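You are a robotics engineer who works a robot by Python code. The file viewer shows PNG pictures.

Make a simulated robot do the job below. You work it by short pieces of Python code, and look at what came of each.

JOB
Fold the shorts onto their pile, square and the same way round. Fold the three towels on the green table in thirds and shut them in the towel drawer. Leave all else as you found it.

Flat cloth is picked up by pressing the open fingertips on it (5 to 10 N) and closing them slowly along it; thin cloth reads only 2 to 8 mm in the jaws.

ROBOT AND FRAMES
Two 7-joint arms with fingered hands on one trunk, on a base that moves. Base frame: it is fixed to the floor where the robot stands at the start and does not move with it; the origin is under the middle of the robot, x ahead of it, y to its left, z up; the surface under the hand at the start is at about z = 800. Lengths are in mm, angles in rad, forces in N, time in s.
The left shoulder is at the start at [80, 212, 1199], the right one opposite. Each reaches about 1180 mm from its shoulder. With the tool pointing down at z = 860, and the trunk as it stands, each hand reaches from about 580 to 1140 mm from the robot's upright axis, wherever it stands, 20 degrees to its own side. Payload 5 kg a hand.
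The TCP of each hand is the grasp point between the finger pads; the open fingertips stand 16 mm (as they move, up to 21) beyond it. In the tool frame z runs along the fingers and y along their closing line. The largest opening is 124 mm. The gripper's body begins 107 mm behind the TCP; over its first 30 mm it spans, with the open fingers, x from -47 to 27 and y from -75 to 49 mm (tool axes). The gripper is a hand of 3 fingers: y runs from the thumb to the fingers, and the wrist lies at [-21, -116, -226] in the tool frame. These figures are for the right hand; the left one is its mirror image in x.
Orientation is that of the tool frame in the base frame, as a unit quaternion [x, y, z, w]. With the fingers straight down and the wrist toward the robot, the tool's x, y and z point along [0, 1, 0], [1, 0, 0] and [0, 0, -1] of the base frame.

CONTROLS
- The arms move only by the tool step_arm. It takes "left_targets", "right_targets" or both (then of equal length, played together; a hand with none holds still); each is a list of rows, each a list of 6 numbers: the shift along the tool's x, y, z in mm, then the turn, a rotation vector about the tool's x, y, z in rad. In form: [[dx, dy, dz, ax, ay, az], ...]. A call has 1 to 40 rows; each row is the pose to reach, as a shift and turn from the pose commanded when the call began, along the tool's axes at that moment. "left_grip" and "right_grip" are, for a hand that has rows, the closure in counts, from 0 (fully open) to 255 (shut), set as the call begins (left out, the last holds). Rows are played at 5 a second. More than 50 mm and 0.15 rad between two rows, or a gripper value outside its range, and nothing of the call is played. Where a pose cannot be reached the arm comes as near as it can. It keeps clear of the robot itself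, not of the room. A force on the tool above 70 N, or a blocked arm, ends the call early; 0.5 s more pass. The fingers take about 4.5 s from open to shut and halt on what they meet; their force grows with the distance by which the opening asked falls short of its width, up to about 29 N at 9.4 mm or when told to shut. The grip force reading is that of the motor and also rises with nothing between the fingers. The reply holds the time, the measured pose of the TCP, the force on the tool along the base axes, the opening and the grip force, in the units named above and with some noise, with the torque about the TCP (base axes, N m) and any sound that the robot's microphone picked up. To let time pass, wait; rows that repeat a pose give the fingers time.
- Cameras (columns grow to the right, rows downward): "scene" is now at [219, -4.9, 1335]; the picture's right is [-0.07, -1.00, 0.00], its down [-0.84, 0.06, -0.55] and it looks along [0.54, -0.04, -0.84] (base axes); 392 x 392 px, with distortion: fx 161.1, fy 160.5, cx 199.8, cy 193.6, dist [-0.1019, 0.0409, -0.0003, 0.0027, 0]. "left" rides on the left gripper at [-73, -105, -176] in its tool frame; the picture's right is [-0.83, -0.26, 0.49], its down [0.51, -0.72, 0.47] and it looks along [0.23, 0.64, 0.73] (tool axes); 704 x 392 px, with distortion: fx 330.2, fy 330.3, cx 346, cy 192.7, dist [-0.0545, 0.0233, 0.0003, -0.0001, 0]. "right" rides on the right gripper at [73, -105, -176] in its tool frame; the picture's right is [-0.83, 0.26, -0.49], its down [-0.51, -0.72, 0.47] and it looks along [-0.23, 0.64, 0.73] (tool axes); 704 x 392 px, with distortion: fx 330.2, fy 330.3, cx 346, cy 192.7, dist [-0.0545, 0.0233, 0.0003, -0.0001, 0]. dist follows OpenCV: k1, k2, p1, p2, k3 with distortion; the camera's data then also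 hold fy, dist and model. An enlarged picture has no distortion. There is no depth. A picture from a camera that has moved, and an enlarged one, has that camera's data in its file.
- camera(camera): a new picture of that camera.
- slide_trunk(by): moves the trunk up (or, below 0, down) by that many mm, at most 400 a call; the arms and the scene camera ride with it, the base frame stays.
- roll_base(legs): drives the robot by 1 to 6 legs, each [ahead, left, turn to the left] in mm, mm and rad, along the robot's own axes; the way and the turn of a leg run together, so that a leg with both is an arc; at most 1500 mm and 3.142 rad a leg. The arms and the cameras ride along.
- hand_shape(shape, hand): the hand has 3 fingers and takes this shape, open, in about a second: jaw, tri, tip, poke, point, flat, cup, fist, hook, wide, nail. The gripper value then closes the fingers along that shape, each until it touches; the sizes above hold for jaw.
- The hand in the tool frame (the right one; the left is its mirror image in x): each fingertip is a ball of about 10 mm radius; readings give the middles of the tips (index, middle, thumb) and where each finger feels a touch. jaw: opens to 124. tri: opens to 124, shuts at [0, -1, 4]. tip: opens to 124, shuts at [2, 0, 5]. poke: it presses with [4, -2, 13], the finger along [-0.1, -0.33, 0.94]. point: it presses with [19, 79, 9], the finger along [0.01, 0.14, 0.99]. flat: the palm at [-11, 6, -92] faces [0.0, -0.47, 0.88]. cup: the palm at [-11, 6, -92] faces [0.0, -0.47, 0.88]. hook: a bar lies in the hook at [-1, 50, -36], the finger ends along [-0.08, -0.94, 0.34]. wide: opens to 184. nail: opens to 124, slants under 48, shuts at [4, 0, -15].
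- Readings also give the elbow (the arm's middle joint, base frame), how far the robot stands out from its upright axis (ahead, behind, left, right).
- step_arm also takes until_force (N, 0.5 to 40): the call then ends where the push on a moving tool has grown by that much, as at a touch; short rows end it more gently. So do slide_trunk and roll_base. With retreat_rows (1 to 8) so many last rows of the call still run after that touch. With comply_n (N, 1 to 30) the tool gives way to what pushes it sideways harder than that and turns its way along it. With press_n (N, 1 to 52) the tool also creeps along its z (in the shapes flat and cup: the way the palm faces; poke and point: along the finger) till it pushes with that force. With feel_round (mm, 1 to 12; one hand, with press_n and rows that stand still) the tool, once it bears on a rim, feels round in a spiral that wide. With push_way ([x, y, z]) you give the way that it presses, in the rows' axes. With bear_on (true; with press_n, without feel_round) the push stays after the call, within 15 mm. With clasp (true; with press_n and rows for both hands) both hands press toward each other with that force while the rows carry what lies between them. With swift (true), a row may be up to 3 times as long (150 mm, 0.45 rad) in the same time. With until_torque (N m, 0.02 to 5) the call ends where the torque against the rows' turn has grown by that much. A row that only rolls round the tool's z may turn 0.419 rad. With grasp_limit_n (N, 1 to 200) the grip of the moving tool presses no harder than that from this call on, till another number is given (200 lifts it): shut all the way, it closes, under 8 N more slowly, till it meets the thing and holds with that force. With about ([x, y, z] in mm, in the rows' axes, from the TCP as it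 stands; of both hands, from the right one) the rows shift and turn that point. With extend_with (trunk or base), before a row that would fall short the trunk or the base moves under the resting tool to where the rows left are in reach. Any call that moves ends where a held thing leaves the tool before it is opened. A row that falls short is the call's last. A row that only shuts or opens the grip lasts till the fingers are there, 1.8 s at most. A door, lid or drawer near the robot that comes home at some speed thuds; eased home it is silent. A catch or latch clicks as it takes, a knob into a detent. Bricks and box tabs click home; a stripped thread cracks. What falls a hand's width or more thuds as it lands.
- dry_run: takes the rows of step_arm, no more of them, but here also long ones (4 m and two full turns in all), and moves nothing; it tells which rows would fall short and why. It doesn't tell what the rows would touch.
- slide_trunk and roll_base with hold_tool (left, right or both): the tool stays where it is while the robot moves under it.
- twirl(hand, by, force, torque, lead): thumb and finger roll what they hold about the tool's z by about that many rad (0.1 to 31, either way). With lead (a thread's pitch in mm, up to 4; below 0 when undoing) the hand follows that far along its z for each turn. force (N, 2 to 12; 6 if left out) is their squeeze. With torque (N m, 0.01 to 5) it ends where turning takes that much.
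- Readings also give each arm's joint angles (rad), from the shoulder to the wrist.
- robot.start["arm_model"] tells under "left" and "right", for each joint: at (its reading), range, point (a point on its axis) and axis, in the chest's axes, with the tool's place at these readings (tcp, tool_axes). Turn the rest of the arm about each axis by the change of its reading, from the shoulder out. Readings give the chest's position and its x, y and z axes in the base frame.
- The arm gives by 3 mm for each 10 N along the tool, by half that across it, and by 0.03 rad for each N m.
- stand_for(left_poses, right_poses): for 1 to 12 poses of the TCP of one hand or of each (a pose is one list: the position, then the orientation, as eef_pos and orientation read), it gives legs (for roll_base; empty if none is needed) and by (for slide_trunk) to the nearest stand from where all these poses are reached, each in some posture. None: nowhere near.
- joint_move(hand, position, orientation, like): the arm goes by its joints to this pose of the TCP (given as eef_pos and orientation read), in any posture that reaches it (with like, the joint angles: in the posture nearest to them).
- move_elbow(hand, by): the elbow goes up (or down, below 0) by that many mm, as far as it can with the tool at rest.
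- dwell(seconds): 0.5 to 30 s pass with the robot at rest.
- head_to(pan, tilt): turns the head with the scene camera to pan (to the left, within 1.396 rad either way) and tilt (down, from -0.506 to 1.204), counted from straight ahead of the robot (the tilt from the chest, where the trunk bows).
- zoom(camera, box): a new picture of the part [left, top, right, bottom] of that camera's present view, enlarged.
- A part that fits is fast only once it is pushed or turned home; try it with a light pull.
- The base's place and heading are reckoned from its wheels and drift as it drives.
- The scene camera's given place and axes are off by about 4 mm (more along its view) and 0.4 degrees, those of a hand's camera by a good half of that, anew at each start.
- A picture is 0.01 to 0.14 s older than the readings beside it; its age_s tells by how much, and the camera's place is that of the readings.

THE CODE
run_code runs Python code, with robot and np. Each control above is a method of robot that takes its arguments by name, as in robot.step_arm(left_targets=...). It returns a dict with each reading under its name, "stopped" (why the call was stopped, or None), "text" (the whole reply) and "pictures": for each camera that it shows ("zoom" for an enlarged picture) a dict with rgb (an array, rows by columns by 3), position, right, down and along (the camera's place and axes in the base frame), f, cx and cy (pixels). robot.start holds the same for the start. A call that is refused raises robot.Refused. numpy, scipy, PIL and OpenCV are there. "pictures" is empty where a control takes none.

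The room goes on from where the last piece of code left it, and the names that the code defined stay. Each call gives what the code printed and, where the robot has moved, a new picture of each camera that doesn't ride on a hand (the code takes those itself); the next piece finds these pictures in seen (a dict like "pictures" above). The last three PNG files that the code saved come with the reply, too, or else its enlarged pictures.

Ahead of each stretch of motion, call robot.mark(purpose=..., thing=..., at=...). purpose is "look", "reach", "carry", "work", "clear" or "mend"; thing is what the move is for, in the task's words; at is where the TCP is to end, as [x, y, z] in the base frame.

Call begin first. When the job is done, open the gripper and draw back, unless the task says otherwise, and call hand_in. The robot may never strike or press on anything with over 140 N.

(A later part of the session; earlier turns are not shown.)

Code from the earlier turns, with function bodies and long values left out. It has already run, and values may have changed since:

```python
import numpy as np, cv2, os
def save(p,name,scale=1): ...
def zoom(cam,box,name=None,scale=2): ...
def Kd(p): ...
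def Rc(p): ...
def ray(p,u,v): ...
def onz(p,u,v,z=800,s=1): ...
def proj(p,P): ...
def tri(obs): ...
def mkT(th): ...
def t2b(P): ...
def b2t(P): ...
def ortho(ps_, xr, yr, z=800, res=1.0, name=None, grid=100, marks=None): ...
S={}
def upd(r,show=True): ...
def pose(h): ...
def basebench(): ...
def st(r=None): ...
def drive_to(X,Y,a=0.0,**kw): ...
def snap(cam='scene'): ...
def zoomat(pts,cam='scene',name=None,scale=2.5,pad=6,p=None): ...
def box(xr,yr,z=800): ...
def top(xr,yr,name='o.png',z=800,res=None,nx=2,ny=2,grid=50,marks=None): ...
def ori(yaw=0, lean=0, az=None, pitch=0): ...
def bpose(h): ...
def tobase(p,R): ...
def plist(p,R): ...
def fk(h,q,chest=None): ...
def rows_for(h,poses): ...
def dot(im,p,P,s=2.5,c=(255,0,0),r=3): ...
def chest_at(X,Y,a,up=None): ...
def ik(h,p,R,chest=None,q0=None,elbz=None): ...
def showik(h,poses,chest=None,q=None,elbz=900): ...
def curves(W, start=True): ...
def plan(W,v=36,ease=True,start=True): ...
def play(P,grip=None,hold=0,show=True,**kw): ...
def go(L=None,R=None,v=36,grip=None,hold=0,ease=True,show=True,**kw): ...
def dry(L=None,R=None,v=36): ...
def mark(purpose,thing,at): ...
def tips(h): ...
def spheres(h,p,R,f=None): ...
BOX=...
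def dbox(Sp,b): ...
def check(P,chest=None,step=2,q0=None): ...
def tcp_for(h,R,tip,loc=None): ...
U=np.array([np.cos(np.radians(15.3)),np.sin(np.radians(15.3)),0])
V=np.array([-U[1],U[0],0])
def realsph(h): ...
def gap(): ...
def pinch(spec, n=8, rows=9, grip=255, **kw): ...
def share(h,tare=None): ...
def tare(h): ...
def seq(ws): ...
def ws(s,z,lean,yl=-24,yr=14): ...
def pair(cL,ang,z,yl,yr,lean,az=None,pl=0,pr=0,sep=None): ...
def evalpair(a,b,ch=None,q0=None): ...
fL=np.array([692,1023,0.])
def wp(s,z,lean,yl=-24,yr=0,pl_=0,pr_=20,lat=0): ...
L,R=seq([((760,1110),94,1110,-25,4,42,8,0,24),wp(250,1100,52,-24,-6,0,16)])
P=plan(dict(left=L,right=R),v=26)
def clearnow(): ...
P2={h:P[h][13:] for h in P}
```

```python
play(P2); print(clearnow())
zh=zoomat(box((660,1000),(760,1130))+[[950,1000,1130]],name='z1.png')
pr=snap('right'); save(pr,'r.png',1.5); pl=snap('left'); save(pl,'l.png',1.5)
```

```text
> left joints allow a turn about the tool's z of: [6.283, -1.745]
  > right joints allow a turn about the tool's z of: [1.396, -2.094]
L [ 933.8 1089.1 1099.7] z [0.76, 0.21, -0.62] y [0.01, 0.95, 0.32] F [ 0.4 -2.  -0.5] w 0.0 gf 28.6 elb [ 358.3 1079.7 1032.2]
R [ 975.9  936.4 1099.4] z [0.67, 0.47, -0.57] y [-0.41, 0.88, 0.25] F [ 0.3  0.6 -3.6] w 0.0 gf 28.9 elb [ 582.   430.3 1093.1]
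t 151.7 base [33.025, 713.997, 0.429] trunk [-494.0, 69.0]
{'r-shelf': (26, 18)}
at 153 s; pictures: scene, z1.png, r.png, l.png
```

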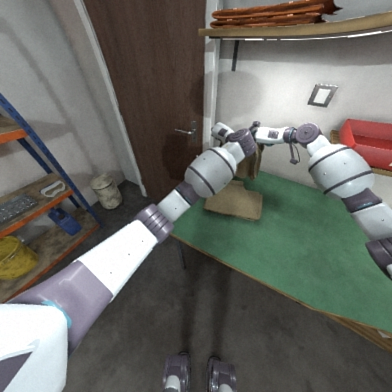

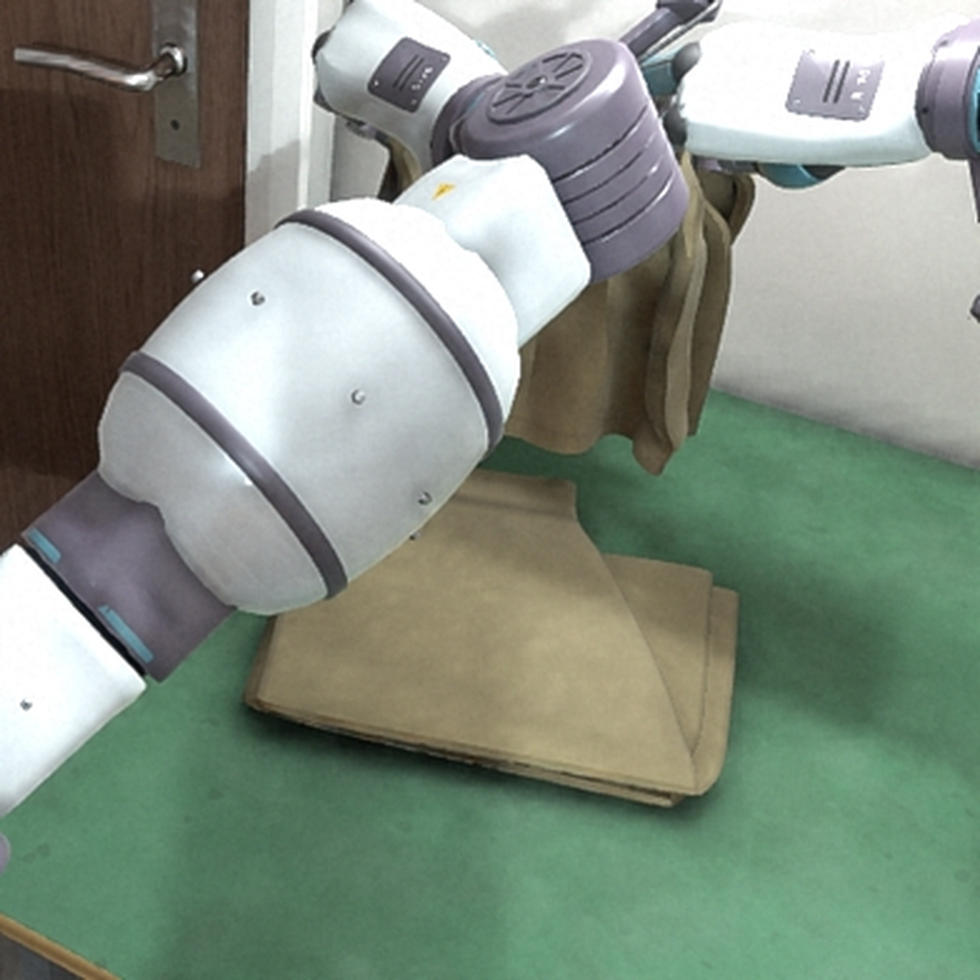

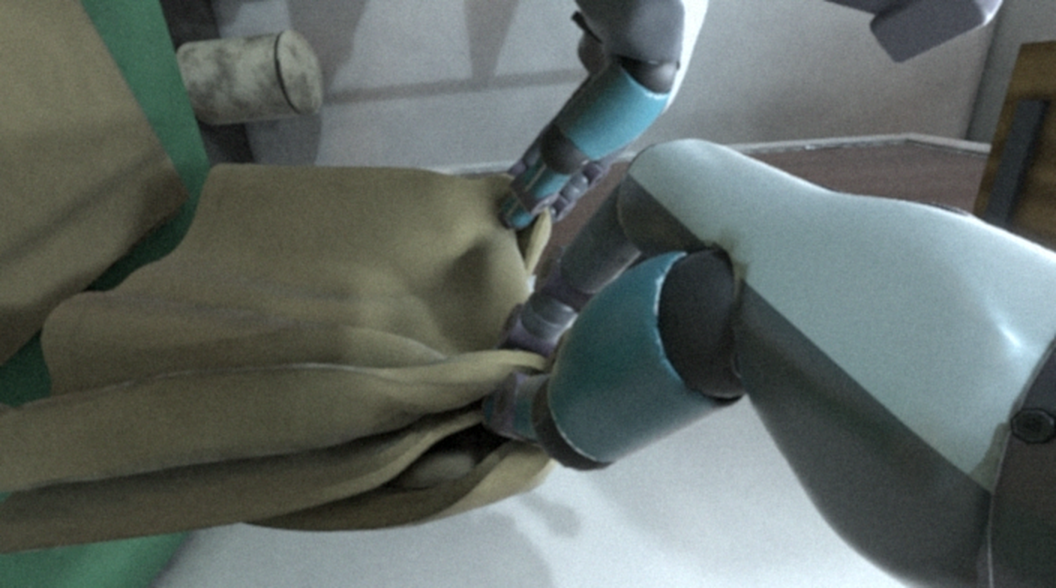

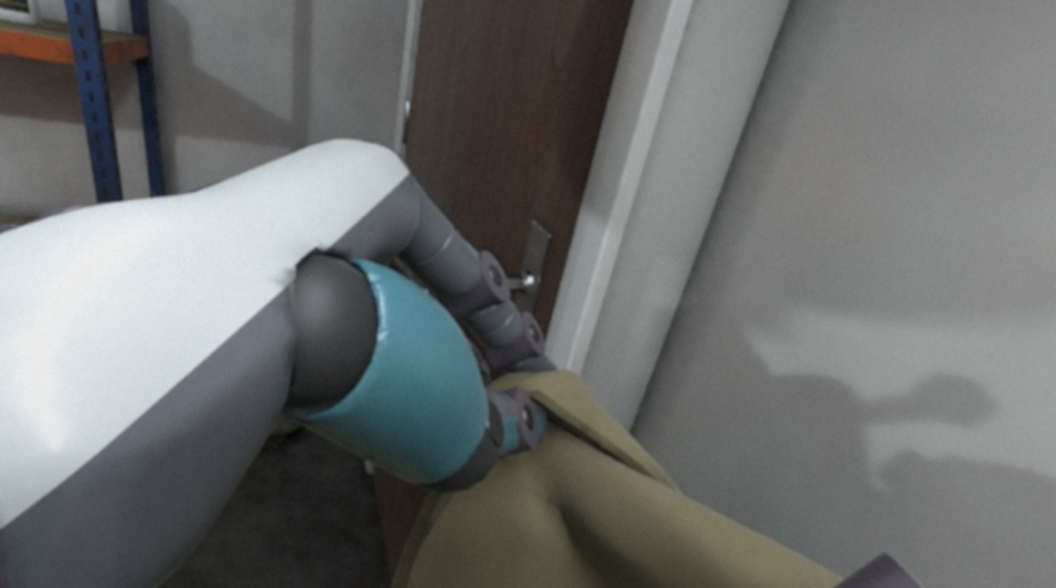

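```python
L,R=seq([wp(236,1085,52,-24,-6,0,16,-28),wp(228,1048,52,-24,-6,0,16,-48),wp(200,1018,50,-24,-4,0,18,-10),wp(160,985,48,-24,0,0,20,10)])
P=plan(dict(left=L,right=R),v=16); check(P,step=1)
if dry(L,R,16):
    play(P); print(clearnow())
    zh=zoomat(box((660,1000),(760,1130))+[[950,1000,1000]],name='z1.png')
    pr=snap('right'); save(pr,'r.png',1.5); pl=snap('left'); save(pl,'l.png',1.5)
```

```text
left ik err 0.0 margin 0.37 end elbow [ 276.7 1093.9  954.7]
right ik err 0.0 margin 0.94 end elbow [ 536.9  383.8 1045.3]
   ('right', 'shelf') (12, 'row', 4, 'sph', 17)
   arms apart 44
dry 13 rows: every row is in reach
  > left joints allow a turn about the tool's z of: [6.283, -1.92]
  > right joints allow a turn about the tool's z of: [1.571, -2.094]
L [ 844.7 1074.2  984.2] z [0.72, 0.2, -0.66] y [0.02, 0.95, 0.3] F [-0.1 -0.6 -0.6] w 0.0 gf 29.3 elb [ 275.2 1090.2  952.2]
R [886.4 922.7 985. ] z [0.59, 0.51, -0.62] y [-0.49, 0.84, 0.23] F [ 0.5 -0.6 -2.3] w 0.0 gf 29.1 elb [ 537.1  382.5 1047.1]
t 158.3 base [33.025, 713.997, 0.429] trunk [-494.0, 69.0]
{'r-shelf': (66, 14)}
at 159 s; pictures: scene, z1.png, r.png, l.png
```

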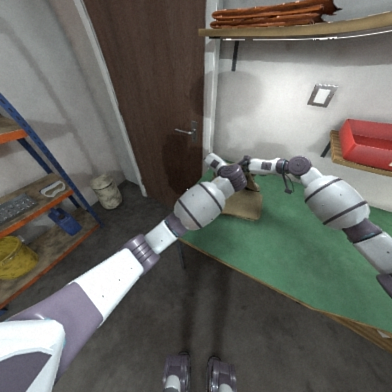

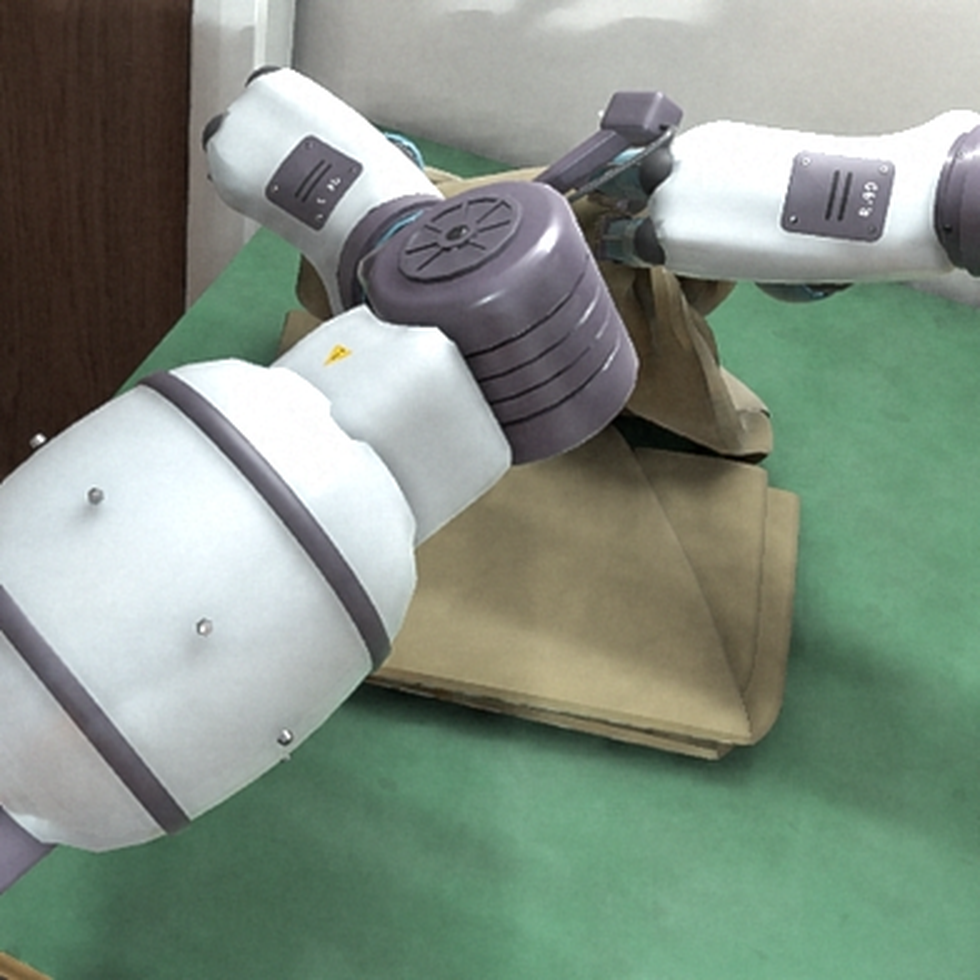

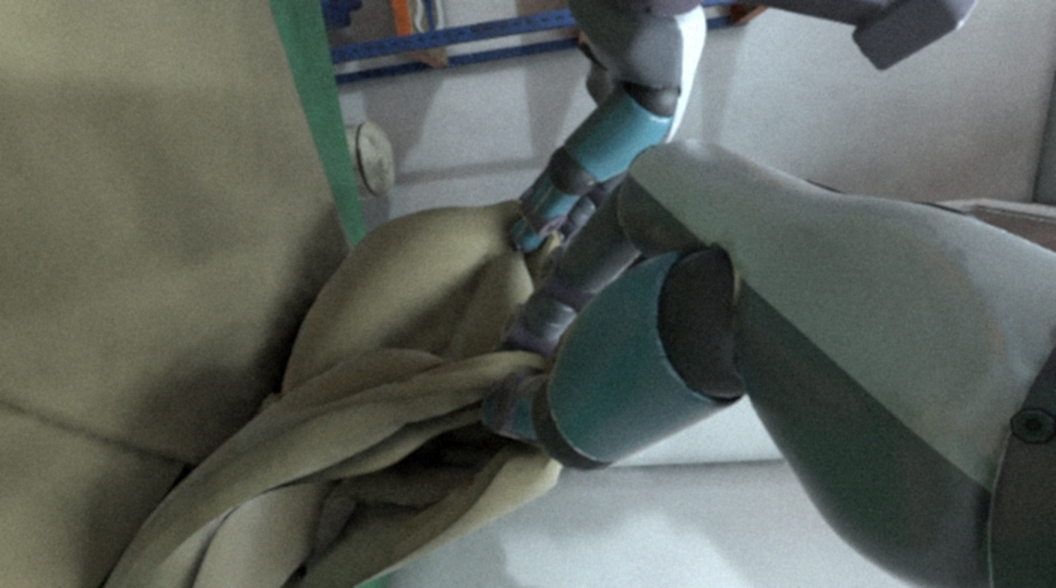

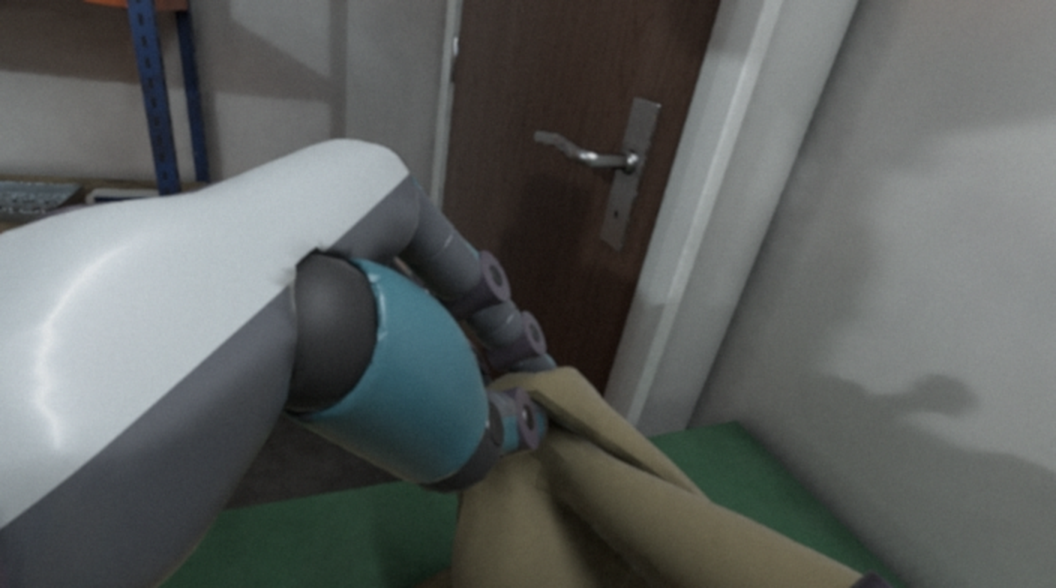

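```python
L,R=seq([wp(105,945,44,-24,2,0,20,8),wp(50,902,38,-22,6,0,20,4),wp(2,868,30,-20,10,0,18,2)])
P=plan(dict(left=L,right=R),v=18); check(P)
if dry(L,R,18):
    play(P); print(clearnow())
    T=top((600,1100),(700,1220),z=835,nx=1,ny=1,name='o.png')
    pr=snap('right'); save(pr,'r.png',1.5); pl=snap('left'); save(pl,'l.png',1.5)
```

```text
left ik err 0.0 margin 0.22 end elbow [ 186.8 1072.8  891.2]
right ik err 0.0 margin 0.75 end elbow [ 500.7  320.3 1044.7]
   arms apart 46
dry 13 rows: every row is in reach
  > left joints allow a turn about the tool's z of: [2.793, -1.047]
  > right joints allow a turn about the tool's z of: [1.745, -1.92]
L [ 692.8 1024.9  869.6] z [0.47, 0.13, -0.87] y [0.04, 0.98, 0.17] F [ 1.3 -0.3  1.6] w 0.0 gf 28.4 elb [ 189.3 1075.3  892.9]
R [734.5 871.7 868.6] z [0.33, 0.41, -0.85] y [-0.53, 0.83, 0.18] F [1.6 0.7 0.9] w 0.0 gf 28.5 elb [ 500.5  319.4 1045. ]
t 161.7 base [32.983, 713.906, 0.429] trunk [-494.0, 69.0]
{'l-table': (64, 11), 'l-table2': (64, 11), 'r-table': (62, 11), 'r-table2': (62, 11)}
at 162 s; pictures: scene, o.png, r.png, l.png
```

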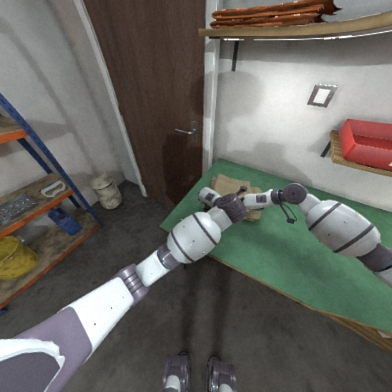

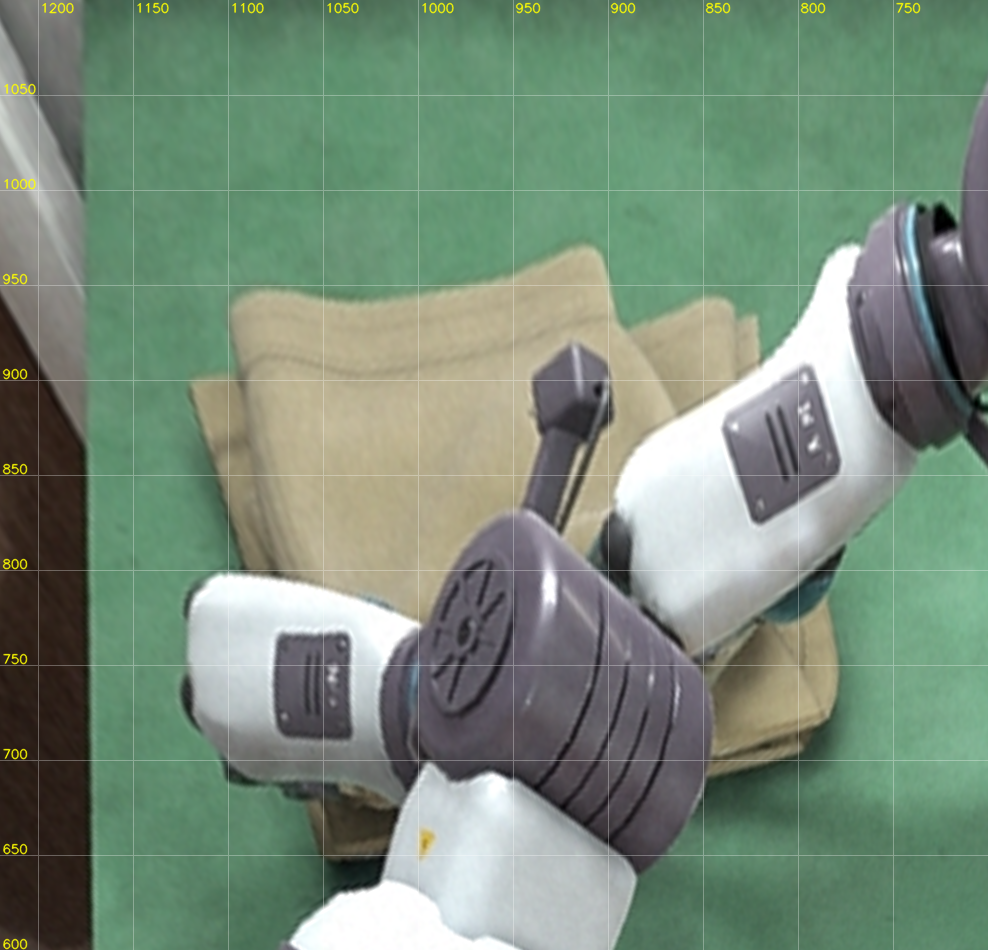

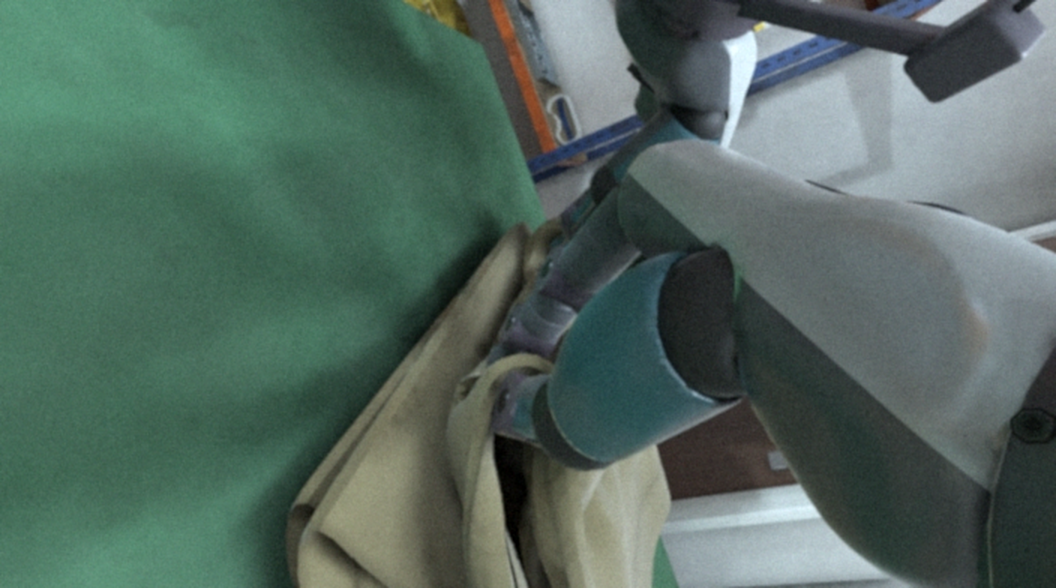

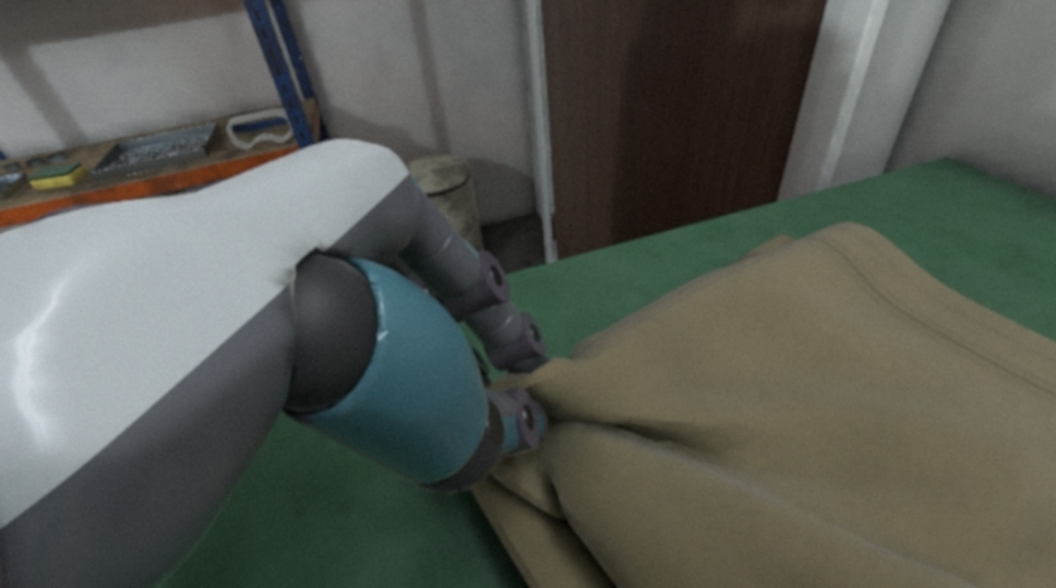

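```python
pL,RL=bpose('left'); pR,RR=bpose('right')
go([(pL-10*U,RL)],[(pR-12*U,RR)],v=8,show=False)
pL,RL=bpose('left'); pR,RR=bpose('right')
mark('work','shorts',pR-80*V)
P=dict(right=[(pR,RR)]*2+[(pR-V*min(45,(i+1)*6.5)+[0,0,-0.5*(i+1)],RR) for i in range(7)])
r=play(P,grip=255,grasp_limit_n=1.5)
print(S['right_fingertips'])
T=top((600,1100),(700,1220),z=835,nx=1,ny=1,name='o.png')
pr=snap('right'); save(pr,'r.png',1.5); pl=snap('left'); save(pl,'l.png',1.5)
```

```text
> right joints allow a turn about the tool's z of: [2.094, -2.269]
L [ 683.  1021.2  869.6] z [0.47, 0.13, -0.87] y [0.03, 0.98, 0.17] F [ 2.2 -3.9  1.5] w 0.0 gf 28.9 elb [ 182.7 1072.9  889.2]
R [733.2 828.  865.4] z [0.33, 0.41, -0.85] y [-0.54, 0.82, 0.19] F [-2.   4.2  0.3] w 0.0 gf 1.3 elb [ 483.5  286.4 1055. ]
t 164.7 base [32.983, 713.906, 0.429] trunk [-494.0, 69.0]
[[9.0, 10.4, 6.6], [-15.3, 9.6, 5.7], [0.6, -9.5, 4.6]]
at 167 s; pictures: scene, o.png, r.png, l.png
```

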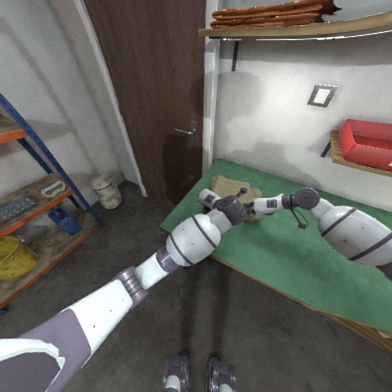

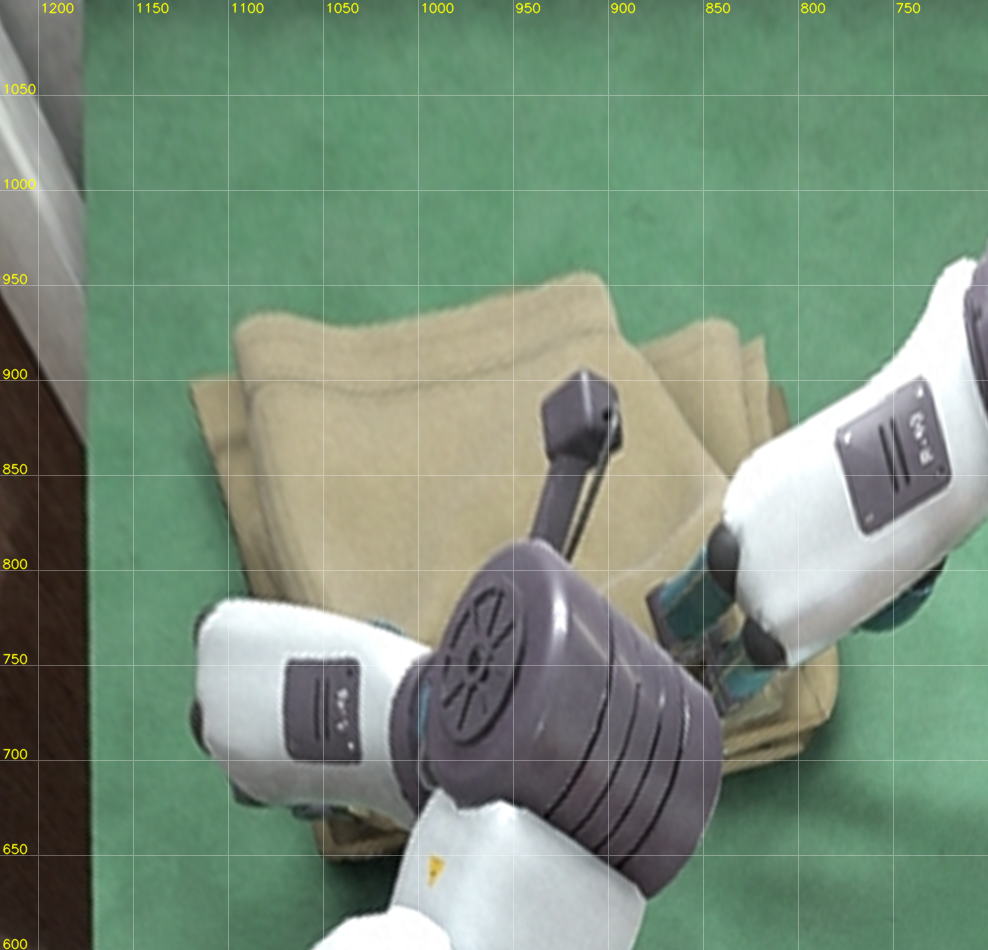

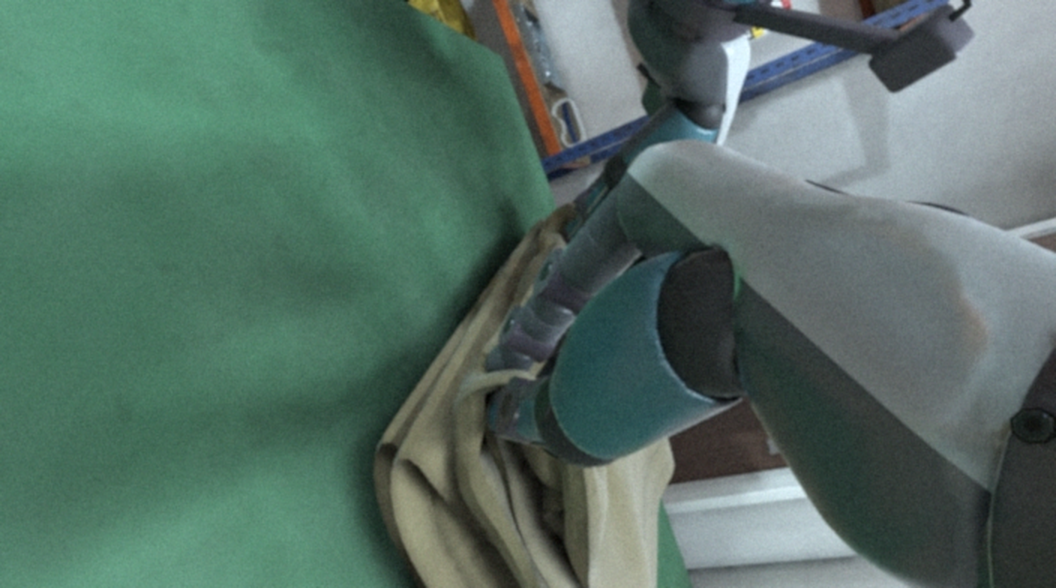

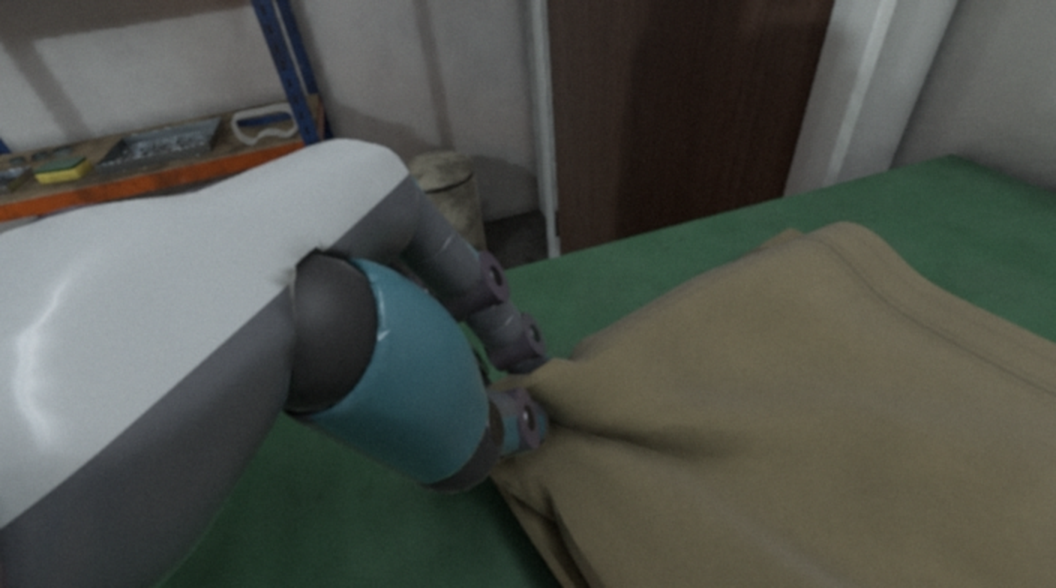

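```python
pR,RR=bpose('right')
P=dict(right=[(pR-V*min(40,(i+1)*6.5)+[0,0,-0.7*(i+1)],RR) for i in range(7)])
r=play(P)
print(S['right_fingertips'])
T=top((600,1100),(700,1220),z=835,nx=1,ny=1,name='o.png')
pr=snap('right'); save(pr,'r.png',1.5); pl=snap('left'); save(pl,'l.png',1.5)
```

```text
> right joints allow a turn about the tool's z of: [0.698, -3.316]
L [ 683.1 1021.   870.1] z [0.48, 0.13, -0.87] y [0.04, 0.99, 0.17] F [ 2.3 -6.   1.1] w 0.0 gf 29.1 elb [ 182.7 1072.9  889.2]
R [743.9 789.2 860.4] z [0.33, 0.41, -0.85] y [-0.54, 0.82, 0.19] F [-2.2  6.1 -0.6] w 0.0 gf 1.3 elb [ 474.3  264.1 1067.8]
t 171.4 base [32.983, 713.906, 0.429] trunk [-494.0, 69.0]
[[8.6, 10.7, 7.3], [-15.7, 11.2, 6.8], [0.6, -9.5, 4.6]]
at 171 s; pictures: scene, o.png, r.png, l.png
```

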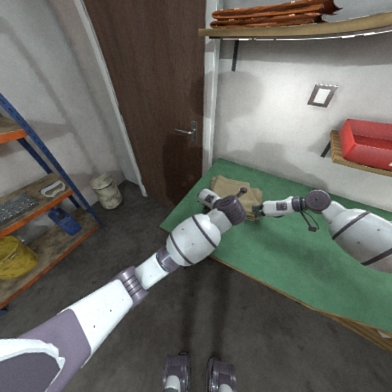

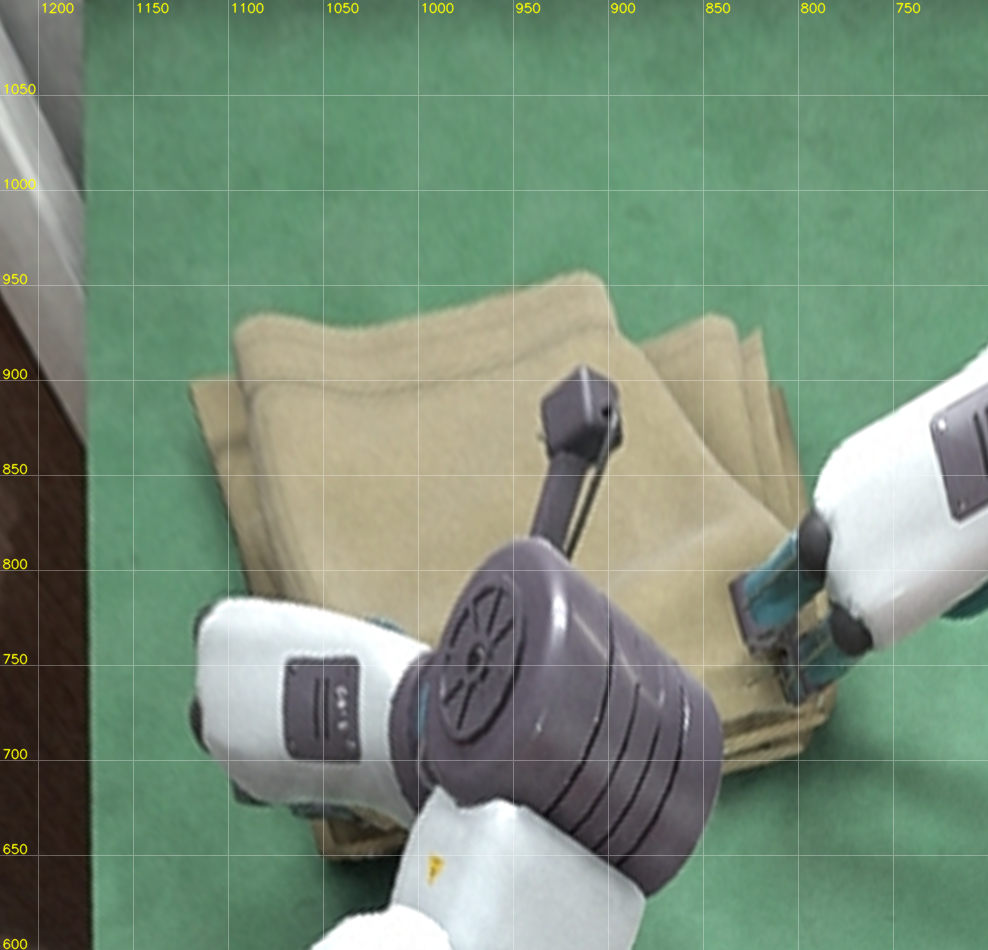

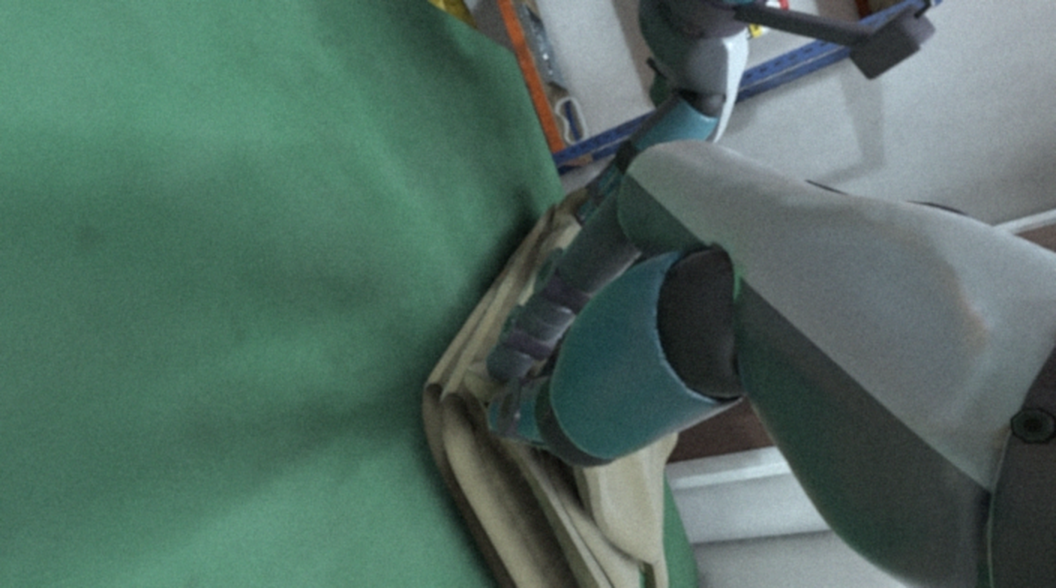

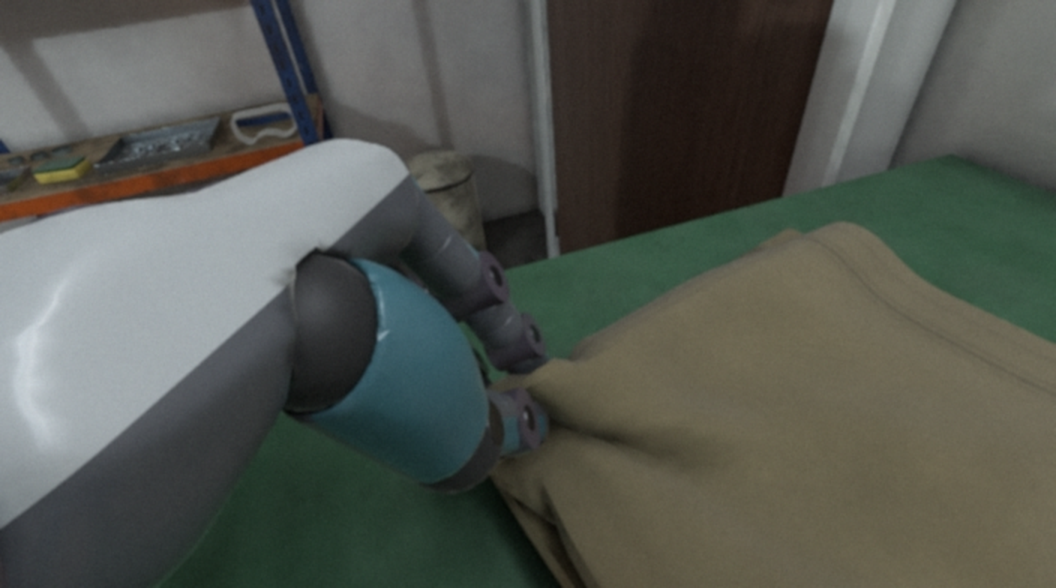

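```python
pR,RR=bpose('right'); pL,RL=bpose('left')
play(dict(right=[(pR,RR)]*2),grip=255,grasp_limit_n=200,show=False)
mark('work','shorts',pL+26*V)
P=dict(left=[(pL,RL)]*2+[(pL+V*min(24,(i+1)*6)+[0,0,-0.8*(i+1)],RL) for i in range(5)])
r=play(P,grip=255,grasp_limit_n=1.5)
pR,RR=bpose('right'); pL,RL=bpose('left')
mark('clear','shorts',pL+[-60,0,90])
P=dict(left=[(pL+V*min(i+1,4)*2.5+[0,0,1.0*i],RL) for i in range(5)],right=[(pR-V*min(i+1,4)*2.5+[0,0,1.0*i],RR) for i in range(5)])
play(P,grip=200,grasp_limit_n=200,show=False)
pR,RR=bpose('right'); pL,RL=bpose('left')
L=[(pL+[-8,6,45],RL),([640,1130,950],ori(40,20,15))]; R=[(pR+[-8,-6,45],RR),([700,660,950],ori(70,20,15))]
P=plan(dict(left=L,right=R)); check(P)
if dry(L,R):
    play(P,grip=160)
    T=top((600,1100),(700,1220),z=835,nx=1,ny=1,name='o.png')
    zh=zoomat(box((640,1000),(750,1150)),name='z1.png')
    pr=snap('right'); save(pr,'r.png',1.5)
```

```text
> left joints allow a turn about the tool's z of: [2.793, -1.222]
L [ 676.5 1041.3  866.9] z [0.48, 0.13, -0.87] y [0.04, 0.99, 0.16] F [  2.4 -10.3   3.1] w 0.0 gf 1.6 elb [ 171.  1088.2  890. ]
R [743.2 789.7 860.5] z [0.33, 0.41, -0.85] y [-0.54, 0.82, 0.19] F [-2.2  8.6 -0.5] w 0.0 gf 29.0 elb [ 473.6  264.2 1068.1]
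t 173.9 base [33.025, 713.997, 0.429] trunk [-494.0, 69.0]
left ik err 0.0 margin 0.20 end elbow [ 104.9 1248.4  963.9]
right ik err 0.0 margin 0.28 end elbow [ 405.4  138.6 1221.1]
   arms apart 141
dry 11 rows: every row is in reach
  > left joints allow a turn about the tool's z of: [4.538, -1.571]
  > right joints allow a turn about the tool's z of: [1.92, -3.491]
L [ 639.4 1130.   949.8] z [0.34, 0.09, -0.94] y [0.71, 0.62, 0.32] F [-0.3 -0.1 -0.1] w 45.3 gf 0.1 elb [ 104.9 1263.6  977.9]
R [699.6 659.7 949.3] z [0.33, 0.09, -0.94] y [0.31, 0.93, 0.2] F [ 0.5 -0.6 -0.9] w 43.7 gf 0.0 elb [ 409.4  138.5 1232. ]
t 178.0 base [33.025, 713.997, 0.429] trunk [-494.0, 69.0]
at 178 s; pictures: scene, o.png, z1.png, r.png
```

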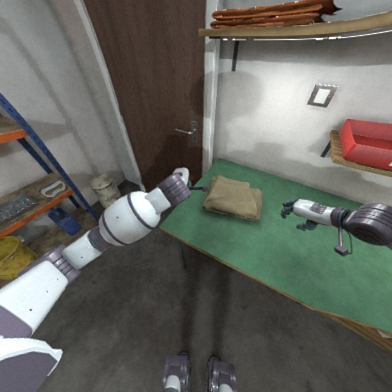

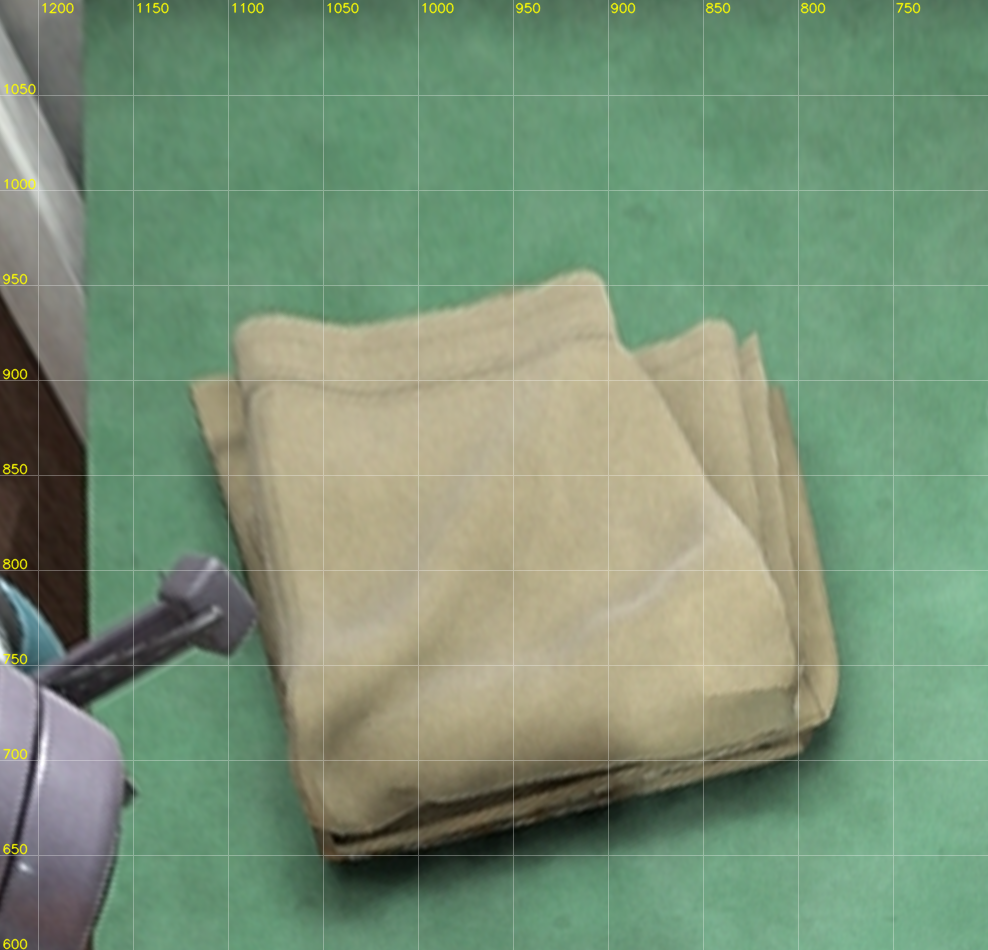

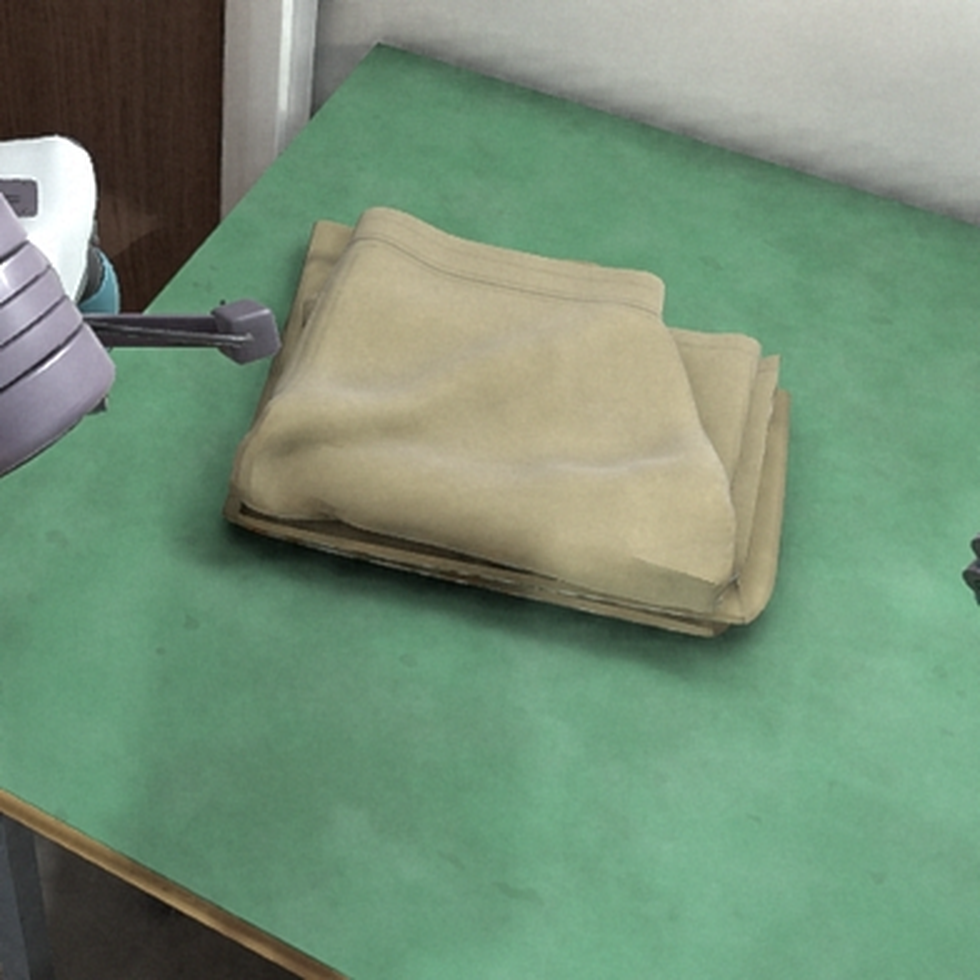

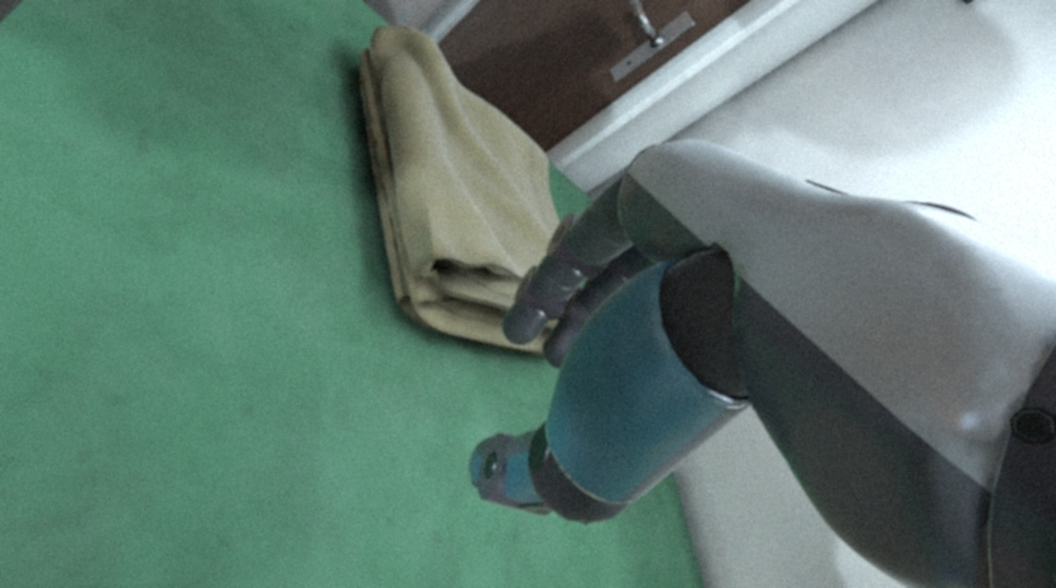

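```python
pl=snap('left'); zl=zoom('left',[380,0,704,300],'l.png',1.5)
zr=zoom('right',[200,0,440,250],'r.png',1.5)
save(pl,'l2.png',1.5)
```

```text
at 178 s; pictures: l.png, r.png, l2.png
```

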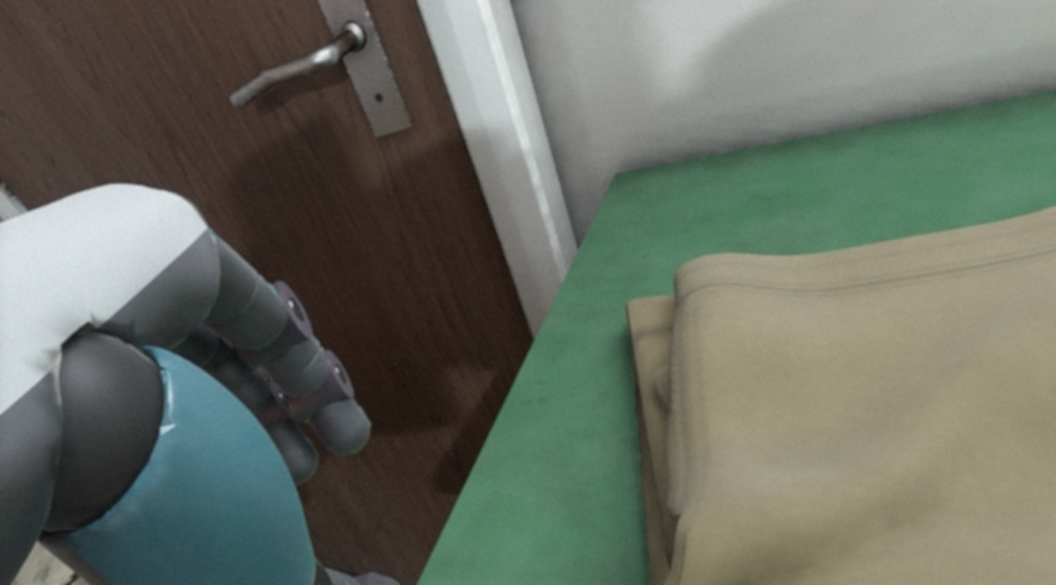

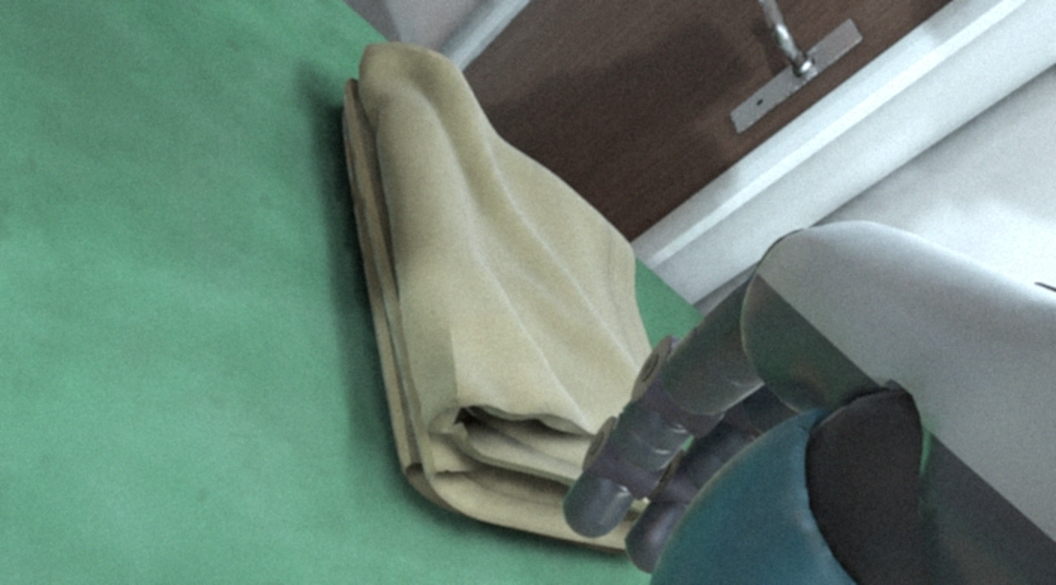

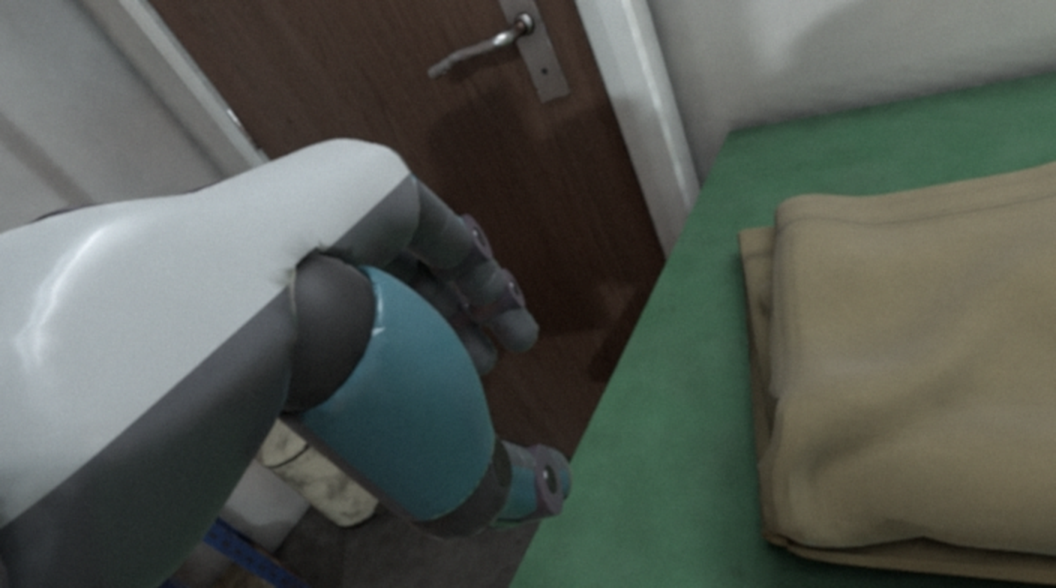

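```python
for nm,o in dict(pileWL=[(zh,316,222,2.5),(zl,627,303,1.5)],newWLtop=[(zh,378,208,2.5),(zl,712,254,1.5),(zr,630,243,1.5)],newWLedge=[(zh,358,222,2.5),(zl,675,280,1.5)],nearR=[(zh,733,580,2.5),(zr,457,408,1.5)],pileNL=[(zh,226,512,2.5),(pl,766,538,1.5)],newNL=[(zh,246,500,2.5),(pl,782,532,1.5)]).items():
    X,e=tri(o); print(nm,b2t(X),e)
```

```text
pileWL [ 853.  1100.   873.9] [0.2, 0.2]
newWLtop [ 900.3 1070.7  866.5] [8.3, 6.4, 2.4]
newWLedge [ 852.5 1072.8  886.7] [0.8, 0.8]
nearR [722.  798.4 862.8] [0.3, 0.3]
pileNL [ 664.7 1054.6  818.9] [1.9, 1.9]
newNL [ 661.7 1042.6  839.7] [0.3, 0.3]
at 178 s; pictures: none, as the robot has not moved
```

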